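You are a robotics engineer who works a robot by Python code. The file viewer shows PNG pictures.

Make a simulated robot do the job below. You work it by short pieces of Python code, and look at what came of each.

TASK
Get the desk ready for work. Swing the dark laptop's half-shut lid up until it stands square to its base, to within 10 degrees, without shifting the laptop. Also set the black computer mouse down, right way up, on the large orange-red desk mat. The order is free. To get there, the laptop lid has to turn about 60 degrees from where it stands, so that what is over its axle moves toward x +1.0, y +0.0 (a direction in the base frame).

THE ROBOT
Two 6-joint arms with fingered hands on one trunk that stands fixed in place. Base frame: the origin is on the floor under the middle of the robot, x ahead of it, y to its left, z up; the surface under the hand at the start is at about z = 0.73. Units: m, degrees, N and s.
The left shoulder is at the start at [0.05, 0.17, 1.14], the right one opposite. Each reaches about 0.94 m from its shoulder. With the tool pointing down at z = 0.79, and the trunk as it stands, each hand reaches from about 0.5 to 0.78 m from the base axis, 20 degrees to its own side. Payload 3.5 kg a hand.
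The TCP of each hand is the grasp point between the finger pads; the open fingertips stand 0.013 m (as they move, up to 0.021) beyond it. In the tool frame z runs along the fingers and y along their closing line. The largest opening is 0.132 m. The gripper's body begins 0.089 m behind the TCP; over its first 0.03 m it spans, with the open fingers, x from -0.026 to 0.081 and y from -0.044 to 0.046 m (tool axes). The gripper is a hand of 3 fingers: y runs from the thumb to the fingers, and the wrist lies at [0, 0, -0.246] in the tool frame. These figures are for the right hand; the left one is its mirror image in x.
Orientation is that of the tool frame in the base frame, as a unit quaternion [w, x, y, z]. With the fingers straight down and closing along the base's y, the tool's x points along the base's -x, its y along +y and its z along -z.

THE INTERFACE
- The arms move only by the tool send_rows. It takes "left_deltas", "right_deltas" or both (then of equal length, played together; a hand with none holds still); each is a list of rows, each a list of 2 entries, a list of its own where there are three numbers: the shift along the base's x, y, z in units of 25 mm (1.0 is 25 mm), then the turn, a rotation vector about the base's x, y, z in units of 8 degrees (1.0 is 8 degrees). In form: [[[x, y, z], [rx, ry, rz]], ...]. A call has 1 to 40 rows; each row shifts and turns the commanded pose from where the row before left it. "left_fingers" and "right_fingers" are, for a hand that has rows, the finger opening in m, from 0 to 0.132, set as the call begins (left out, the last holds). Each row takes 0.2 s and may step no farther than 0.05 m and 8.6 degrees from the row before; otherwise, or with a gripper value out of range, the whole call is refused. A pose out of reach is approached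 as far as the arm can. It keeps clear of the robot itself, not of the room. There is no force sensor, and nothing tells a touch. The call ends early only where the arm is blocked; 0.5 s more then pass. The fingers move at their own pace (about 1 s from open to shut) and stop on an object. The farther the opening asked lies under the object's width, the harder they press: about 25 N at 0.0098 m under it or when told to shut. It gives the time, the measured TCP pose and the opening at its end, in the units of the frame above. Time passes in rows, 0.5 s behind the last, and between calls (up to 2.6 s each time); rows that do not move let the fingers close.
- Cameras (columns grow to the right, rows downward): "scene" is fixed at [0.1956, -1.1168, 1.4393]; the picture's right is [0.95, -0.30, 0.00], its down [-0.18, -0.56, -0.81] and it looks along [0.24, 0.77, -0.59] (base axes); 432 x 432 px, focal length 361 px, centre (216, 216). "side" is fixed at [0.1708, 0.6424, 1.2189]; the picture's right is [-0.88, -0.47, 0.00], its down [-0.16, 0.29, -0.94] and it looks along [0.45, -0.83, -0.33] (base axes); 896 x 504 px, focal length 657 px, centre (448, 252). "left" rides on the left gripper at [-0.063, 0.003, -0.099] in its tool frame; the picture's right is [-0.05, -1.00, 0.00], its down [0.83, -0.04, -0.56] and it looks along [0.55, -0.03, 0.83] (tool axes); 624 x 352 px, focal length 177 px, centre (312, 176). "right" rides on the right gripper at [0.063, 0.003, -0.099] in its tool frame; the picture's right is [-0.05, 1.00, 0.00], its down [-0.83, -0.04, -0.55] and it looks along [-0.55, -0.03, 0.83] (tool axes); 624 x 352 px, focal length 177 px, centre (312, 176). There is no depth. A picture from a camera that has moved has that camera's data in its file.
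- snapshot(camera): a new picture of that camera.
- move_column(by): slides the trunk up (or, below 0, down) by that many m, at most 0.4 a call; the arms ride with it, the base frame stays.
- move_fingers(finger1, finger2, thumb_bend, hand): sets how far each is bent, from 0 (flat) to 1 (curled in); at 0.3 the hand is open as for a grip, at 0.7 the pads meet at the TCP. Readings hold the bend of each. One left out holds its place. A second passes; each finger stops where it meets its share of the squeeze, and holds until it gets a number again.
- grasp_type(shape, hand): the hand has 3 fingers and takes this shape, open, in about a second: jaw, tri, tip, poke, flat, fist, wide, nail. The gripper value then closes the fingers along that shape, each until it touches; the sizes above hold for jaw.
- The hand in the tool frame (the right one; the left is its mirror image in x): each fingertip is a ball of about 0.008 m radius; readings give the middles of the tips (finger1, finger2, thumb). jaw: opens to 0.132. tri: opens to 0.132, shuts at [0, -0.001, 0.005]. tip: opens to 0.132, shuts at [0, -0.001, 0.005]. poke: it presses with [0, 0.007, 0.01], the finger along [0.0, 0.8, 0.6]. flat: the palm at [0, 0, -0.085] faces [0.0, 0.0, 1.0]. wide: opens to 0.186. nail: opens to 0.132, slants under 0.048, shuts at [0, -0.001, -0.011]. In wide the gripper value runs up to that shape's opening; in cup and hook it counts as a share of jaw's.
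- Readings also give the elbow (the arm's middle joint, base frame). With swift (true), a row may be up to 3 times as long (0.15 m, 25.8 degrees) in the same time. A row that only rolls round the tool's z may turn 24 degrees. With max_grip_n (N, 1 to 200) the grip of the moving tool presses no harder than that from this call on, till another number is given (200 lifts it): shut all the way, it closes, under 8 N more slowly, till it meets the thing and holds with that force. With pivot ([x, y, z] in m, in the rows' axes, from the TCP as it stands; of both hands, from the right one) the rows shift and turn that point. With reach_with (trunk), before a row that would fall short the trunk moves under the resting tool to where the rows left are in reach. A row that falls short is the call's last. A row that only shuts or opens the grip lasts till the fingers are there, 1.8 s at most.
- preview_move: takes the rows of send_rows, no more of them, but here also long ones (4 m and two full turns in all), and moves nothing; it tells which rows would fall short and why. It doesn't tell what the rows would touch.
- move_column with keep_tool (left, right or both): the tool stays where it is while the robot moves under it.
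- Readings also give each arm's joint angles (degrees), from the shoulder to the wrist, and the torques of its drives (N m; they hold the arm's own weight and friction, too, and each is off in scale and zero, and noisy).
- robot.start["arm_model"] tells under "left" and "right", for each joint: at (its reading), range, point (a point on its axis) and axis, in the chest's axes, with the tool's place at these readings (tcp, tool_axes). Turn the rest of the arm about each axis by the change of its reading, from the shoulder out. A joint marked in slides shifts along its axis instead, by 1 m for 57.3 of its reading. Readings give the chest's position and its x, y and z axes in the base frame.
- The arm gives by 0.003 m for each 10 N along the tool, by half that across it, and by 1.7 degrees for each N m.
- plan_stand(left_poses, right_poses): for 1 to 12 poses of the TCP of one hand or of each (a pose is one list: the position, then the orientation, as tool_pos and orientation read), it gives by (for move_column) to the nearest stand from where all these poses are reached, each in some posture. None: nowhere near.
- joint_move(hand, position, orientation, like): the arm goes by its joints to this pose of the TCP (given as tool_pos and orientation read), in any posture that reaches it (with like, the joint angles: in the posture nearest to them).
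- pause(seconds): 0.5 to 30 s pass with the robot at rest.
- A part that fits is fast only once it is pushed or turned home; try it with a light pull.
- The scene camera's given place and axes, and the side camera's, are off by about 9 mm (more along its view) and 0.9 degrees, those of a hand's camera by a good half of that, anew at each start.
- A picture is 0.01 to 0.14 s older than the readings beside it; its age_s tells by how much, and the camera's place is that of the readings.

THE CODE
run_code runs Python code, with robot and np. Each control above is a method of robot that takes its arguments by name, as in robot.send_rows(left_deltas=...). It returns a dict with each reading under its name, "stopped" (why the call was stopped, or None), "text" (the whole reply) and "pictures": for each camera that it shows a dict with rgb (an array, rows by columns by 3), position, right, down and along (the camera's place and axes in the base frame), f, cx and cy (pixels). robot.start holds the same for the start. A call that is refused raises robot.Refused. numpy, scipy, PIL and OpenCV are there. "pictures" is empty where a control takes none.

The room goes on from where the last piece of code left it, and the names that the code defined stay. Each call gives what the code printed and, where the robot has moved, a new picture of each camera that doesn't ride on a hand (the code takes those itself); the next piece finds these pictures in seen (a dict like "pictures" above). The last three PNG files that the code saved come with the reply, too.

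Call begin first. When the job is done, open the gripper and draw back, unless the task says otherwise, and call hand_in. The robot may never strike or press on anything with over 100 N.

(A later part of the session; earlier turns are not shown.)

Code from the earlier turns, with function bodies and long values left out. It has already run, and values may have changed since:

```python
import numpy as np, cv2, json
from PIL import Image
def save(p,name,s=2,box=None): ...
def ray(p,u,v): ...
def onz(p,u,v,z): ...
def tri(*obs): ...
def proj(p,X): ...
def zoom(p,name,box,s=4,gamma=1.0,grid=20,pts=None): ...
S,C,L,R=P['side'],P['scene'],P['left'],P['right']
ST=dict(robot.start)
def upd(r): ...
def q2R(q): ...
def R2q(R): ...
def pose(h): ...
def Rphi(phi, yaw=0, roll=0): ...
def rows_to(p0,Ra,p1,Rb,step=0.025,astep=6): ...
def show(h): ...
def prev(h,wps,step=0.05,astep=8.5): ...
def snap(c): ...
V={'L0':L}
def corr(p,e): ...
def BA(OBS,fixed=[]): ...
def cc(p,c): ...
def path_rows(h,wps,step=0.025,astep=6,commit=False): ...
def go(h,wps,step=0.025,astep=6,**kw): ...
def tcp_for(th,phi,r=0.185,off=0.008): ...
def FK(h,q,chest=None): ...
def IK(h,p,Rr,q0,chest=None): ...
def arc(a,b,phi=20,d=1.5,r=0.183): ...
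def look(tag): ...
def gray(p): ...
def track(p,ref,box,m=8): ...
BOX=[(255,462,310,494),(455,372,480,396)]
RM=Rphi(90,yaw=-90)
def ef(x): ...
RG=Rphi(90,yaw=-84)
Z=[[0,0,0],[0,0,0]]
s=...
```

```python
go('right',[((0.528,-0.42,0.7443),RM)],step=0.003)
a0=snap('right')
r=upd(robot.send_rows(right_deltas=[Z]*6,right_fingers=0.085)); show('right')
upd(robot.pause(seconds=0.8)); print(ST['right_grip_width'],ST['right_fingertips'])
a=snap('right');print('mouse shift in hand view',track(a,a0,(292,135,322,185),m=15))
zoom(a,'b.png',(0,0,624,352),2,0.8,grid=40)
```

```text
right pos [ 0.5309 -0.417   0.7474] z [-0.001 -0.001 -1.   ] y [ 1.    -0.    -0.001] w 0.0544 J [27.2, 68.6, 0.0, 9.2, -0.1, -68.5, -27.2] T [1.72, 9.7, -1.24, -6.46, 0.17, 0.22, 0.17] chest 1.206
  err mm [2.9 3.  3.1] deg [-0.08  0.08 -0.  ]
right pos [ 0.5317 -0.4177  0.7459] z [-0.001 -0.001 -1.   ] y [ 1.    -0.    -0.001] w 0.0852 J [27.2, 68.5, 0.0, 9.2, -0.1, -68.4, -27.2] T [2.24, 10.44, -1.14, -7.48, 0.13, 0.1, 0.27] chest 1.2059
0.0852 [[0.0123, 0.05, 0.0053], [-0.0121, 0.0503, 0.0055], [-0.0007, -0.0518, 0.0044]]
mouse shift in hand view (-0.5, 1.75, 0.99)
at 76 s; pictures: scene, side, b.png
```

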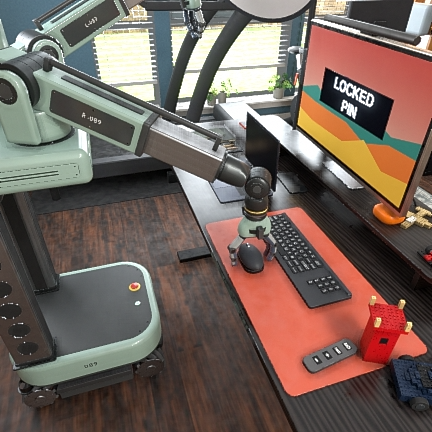

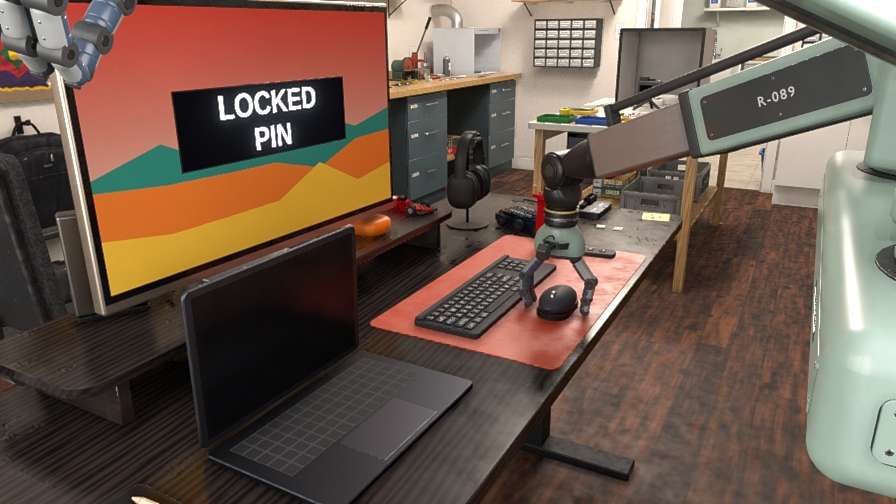

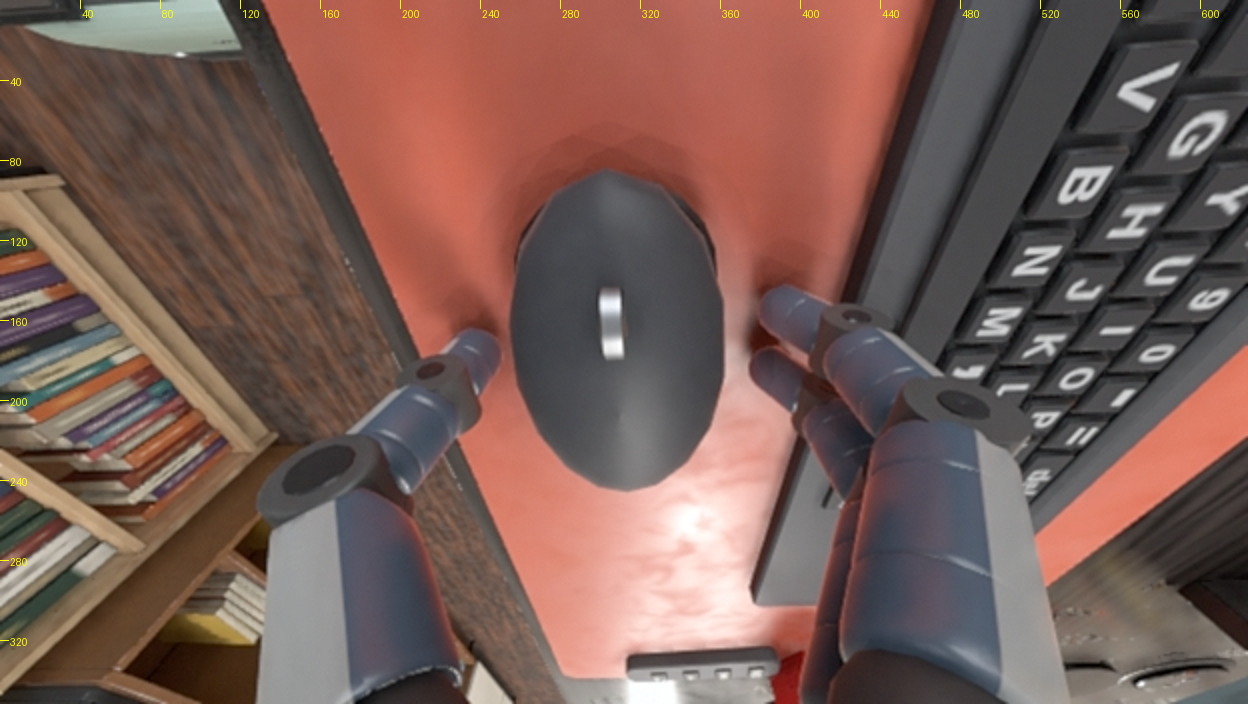

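```python
go('right',[((0.527,-0.42,0.81),RM)],step=0.008)
go('right',[((0.53,-0.36,1.10),RM)],step=0.03,right_fingers=0.132)
upd(robot.send_rows(left_deltas=[Z]*8,left_fingers=0.132))
upd(robot.pause(seconds=4)); print(ST['left_grip_width'],ST['right_grip_width'])
Sf=snap('side');Cf=snap('scene');Rf=snap('right')
print('base',[track(Sf,S,b) for b in BOX],'lid corner vs. when pushed',track(Sf,V['S9'],(176,286,200,310)))
for nm,b in dict(keyboard=(430,290,490,335),remote=(565,240,620,262),tower=(532,185,572,250),phone=(235,325,330,378)).items():
    if nm!='phone': print(nm,track(Sf,S,b))
im=np.hstack([np.array(C['rgb']),np.array(Cf['rgb'])]).astype(np.uint8); Image.fromarray(im).resize((1512,756),Image.LANCZOS).save('a.png')
zoom(Sf,'b.png',(160,190,680,504),3,0.7,grid=40)
zoom(Rf,'c.png',(0,0,624,352),2,0.8,grid=40)
```

```text
right pos [ 0.5296 -0.4184  0.8131] z [-0.001 -0.001 -1.   ] y [ 1.    -0.    -0.001] w 0.0852 J [27.3, 74.7, 0.0, 8.0, -0.2, -74.7, -27.4] T [2.26, 11.79, -0.3, -5.48, 0.12, 0.06, 0.23] chest 1.2059
  err mm [2.6 1.6 3.1] deg [-0.08  0.08 -0.  ]
right pos [ 0.5316 -0.3573  1.1041] z [-0.003 -0.003 -1.   ] y [ 1.    -0.    -0.003] w 0.1307 J [21.0, 105.6, 0.0, 6.7, -0.2, -105.6, -21.2] T [1.85, 11.2, -0.83, 7.57, 0.21, 0.1, 0.14] chest 1.2059
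  err mm [1.6 2.7 4.1] deg [-0.16  0.16 -0.  ]
0.1319 0.1307
base [(0.0, 0.0, 0.86), (0.0, 0.0, 1.0)] lid corner vs. when pushed (-0.25, 0.0, 0.99)
keyboard (0.0, 0.0, 0.88)
remote (0.0, 0.0, 1.0)
tower (0.0, 0.0, 1.0)
at 88 s; pictures: scene, side, a.png, b.png, c.png
```

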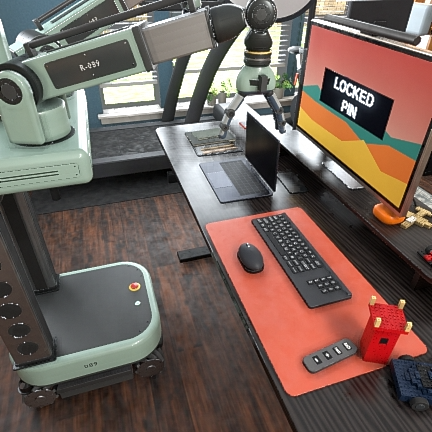

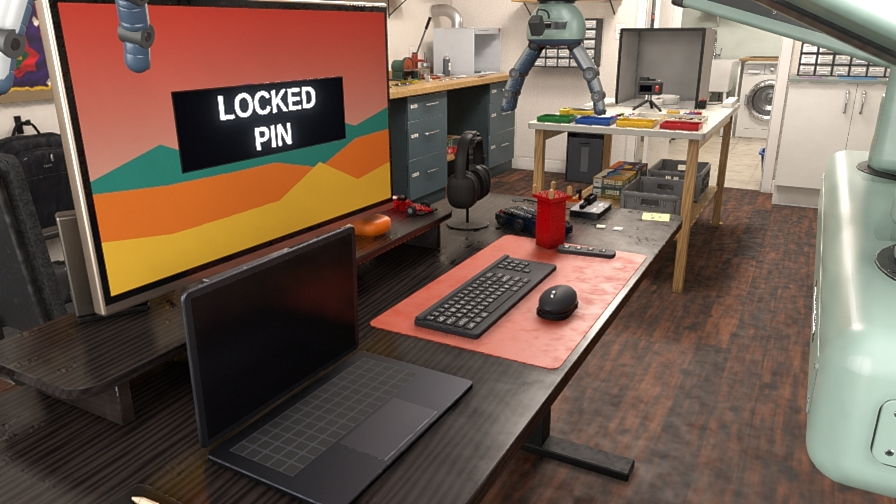

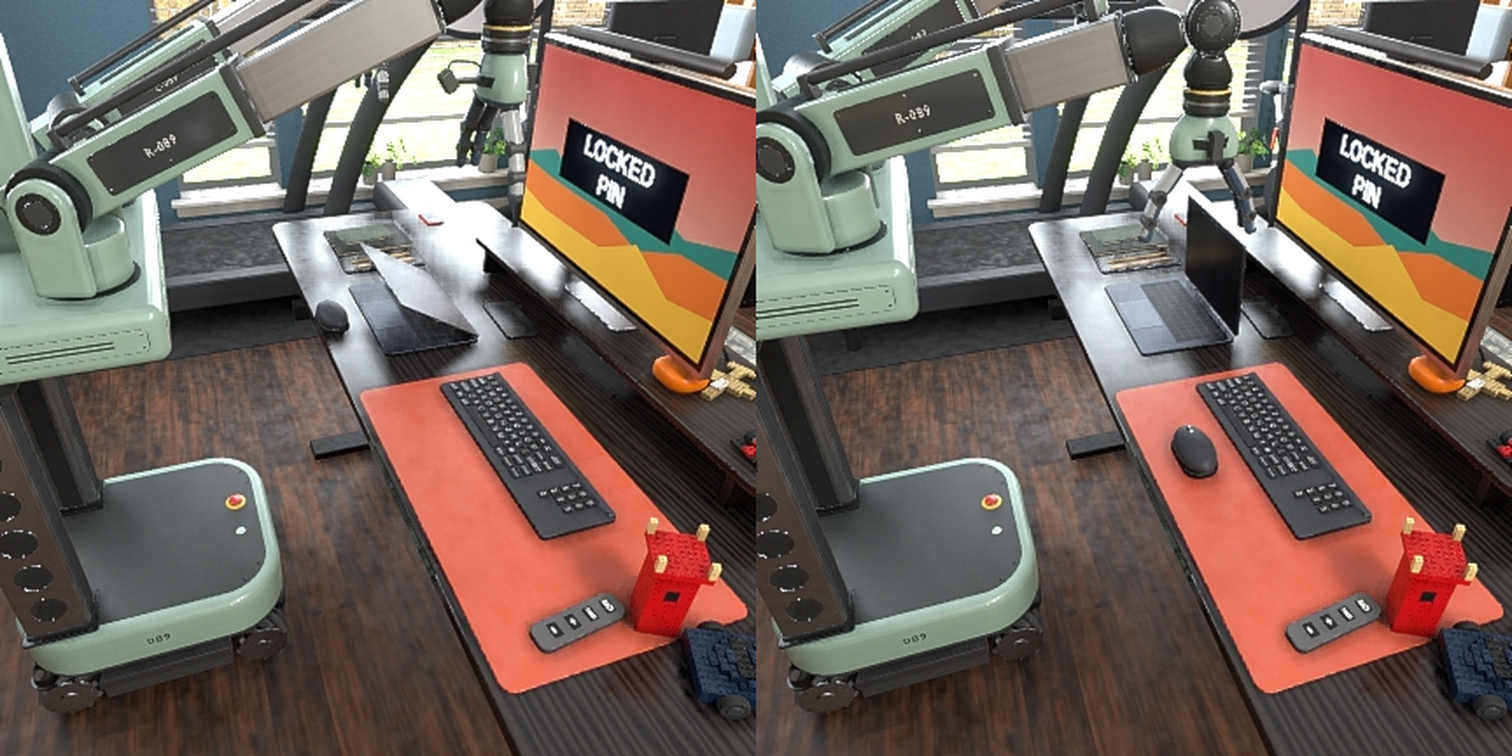

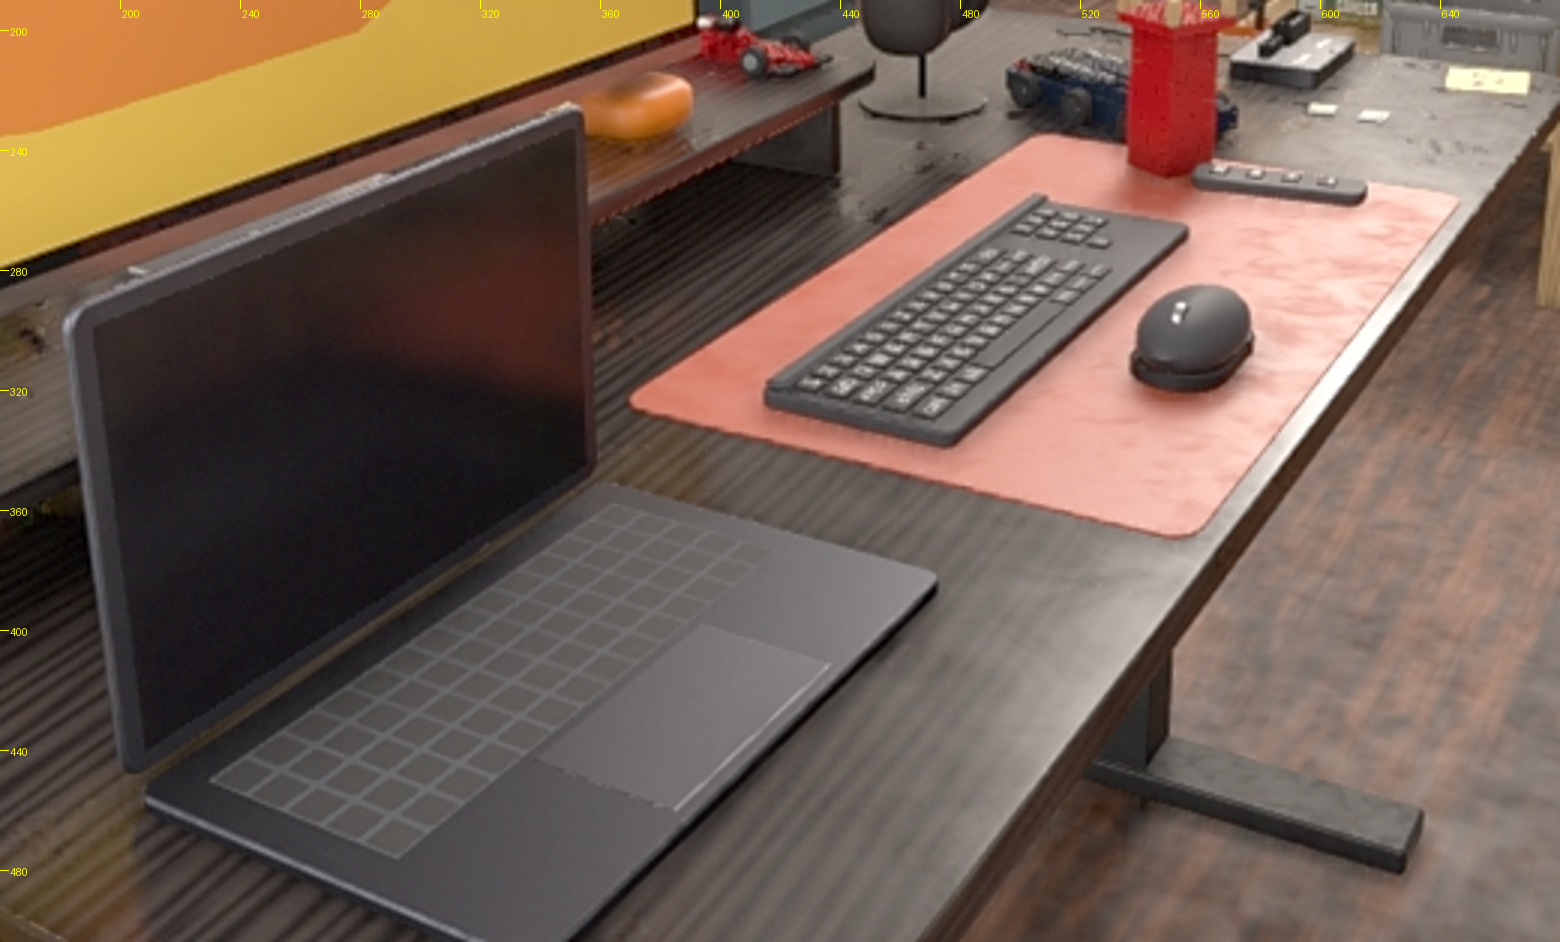

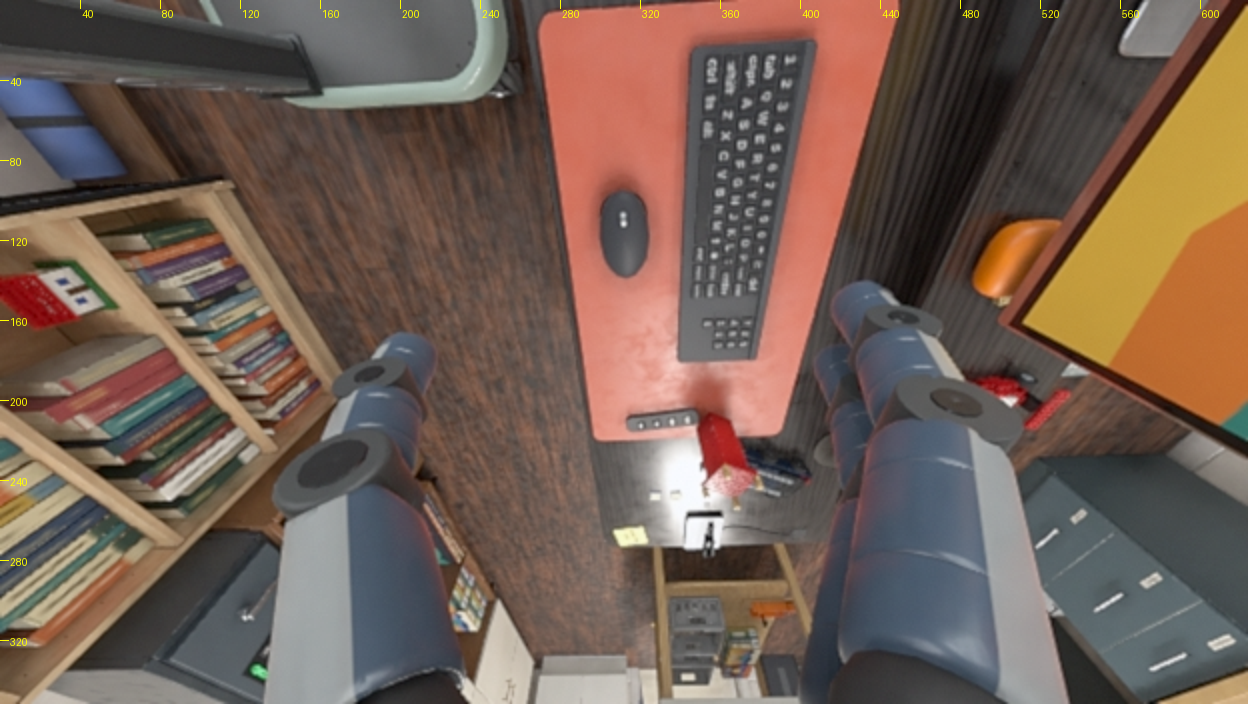

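Request:
hand_in()

```text
Handed in.
```

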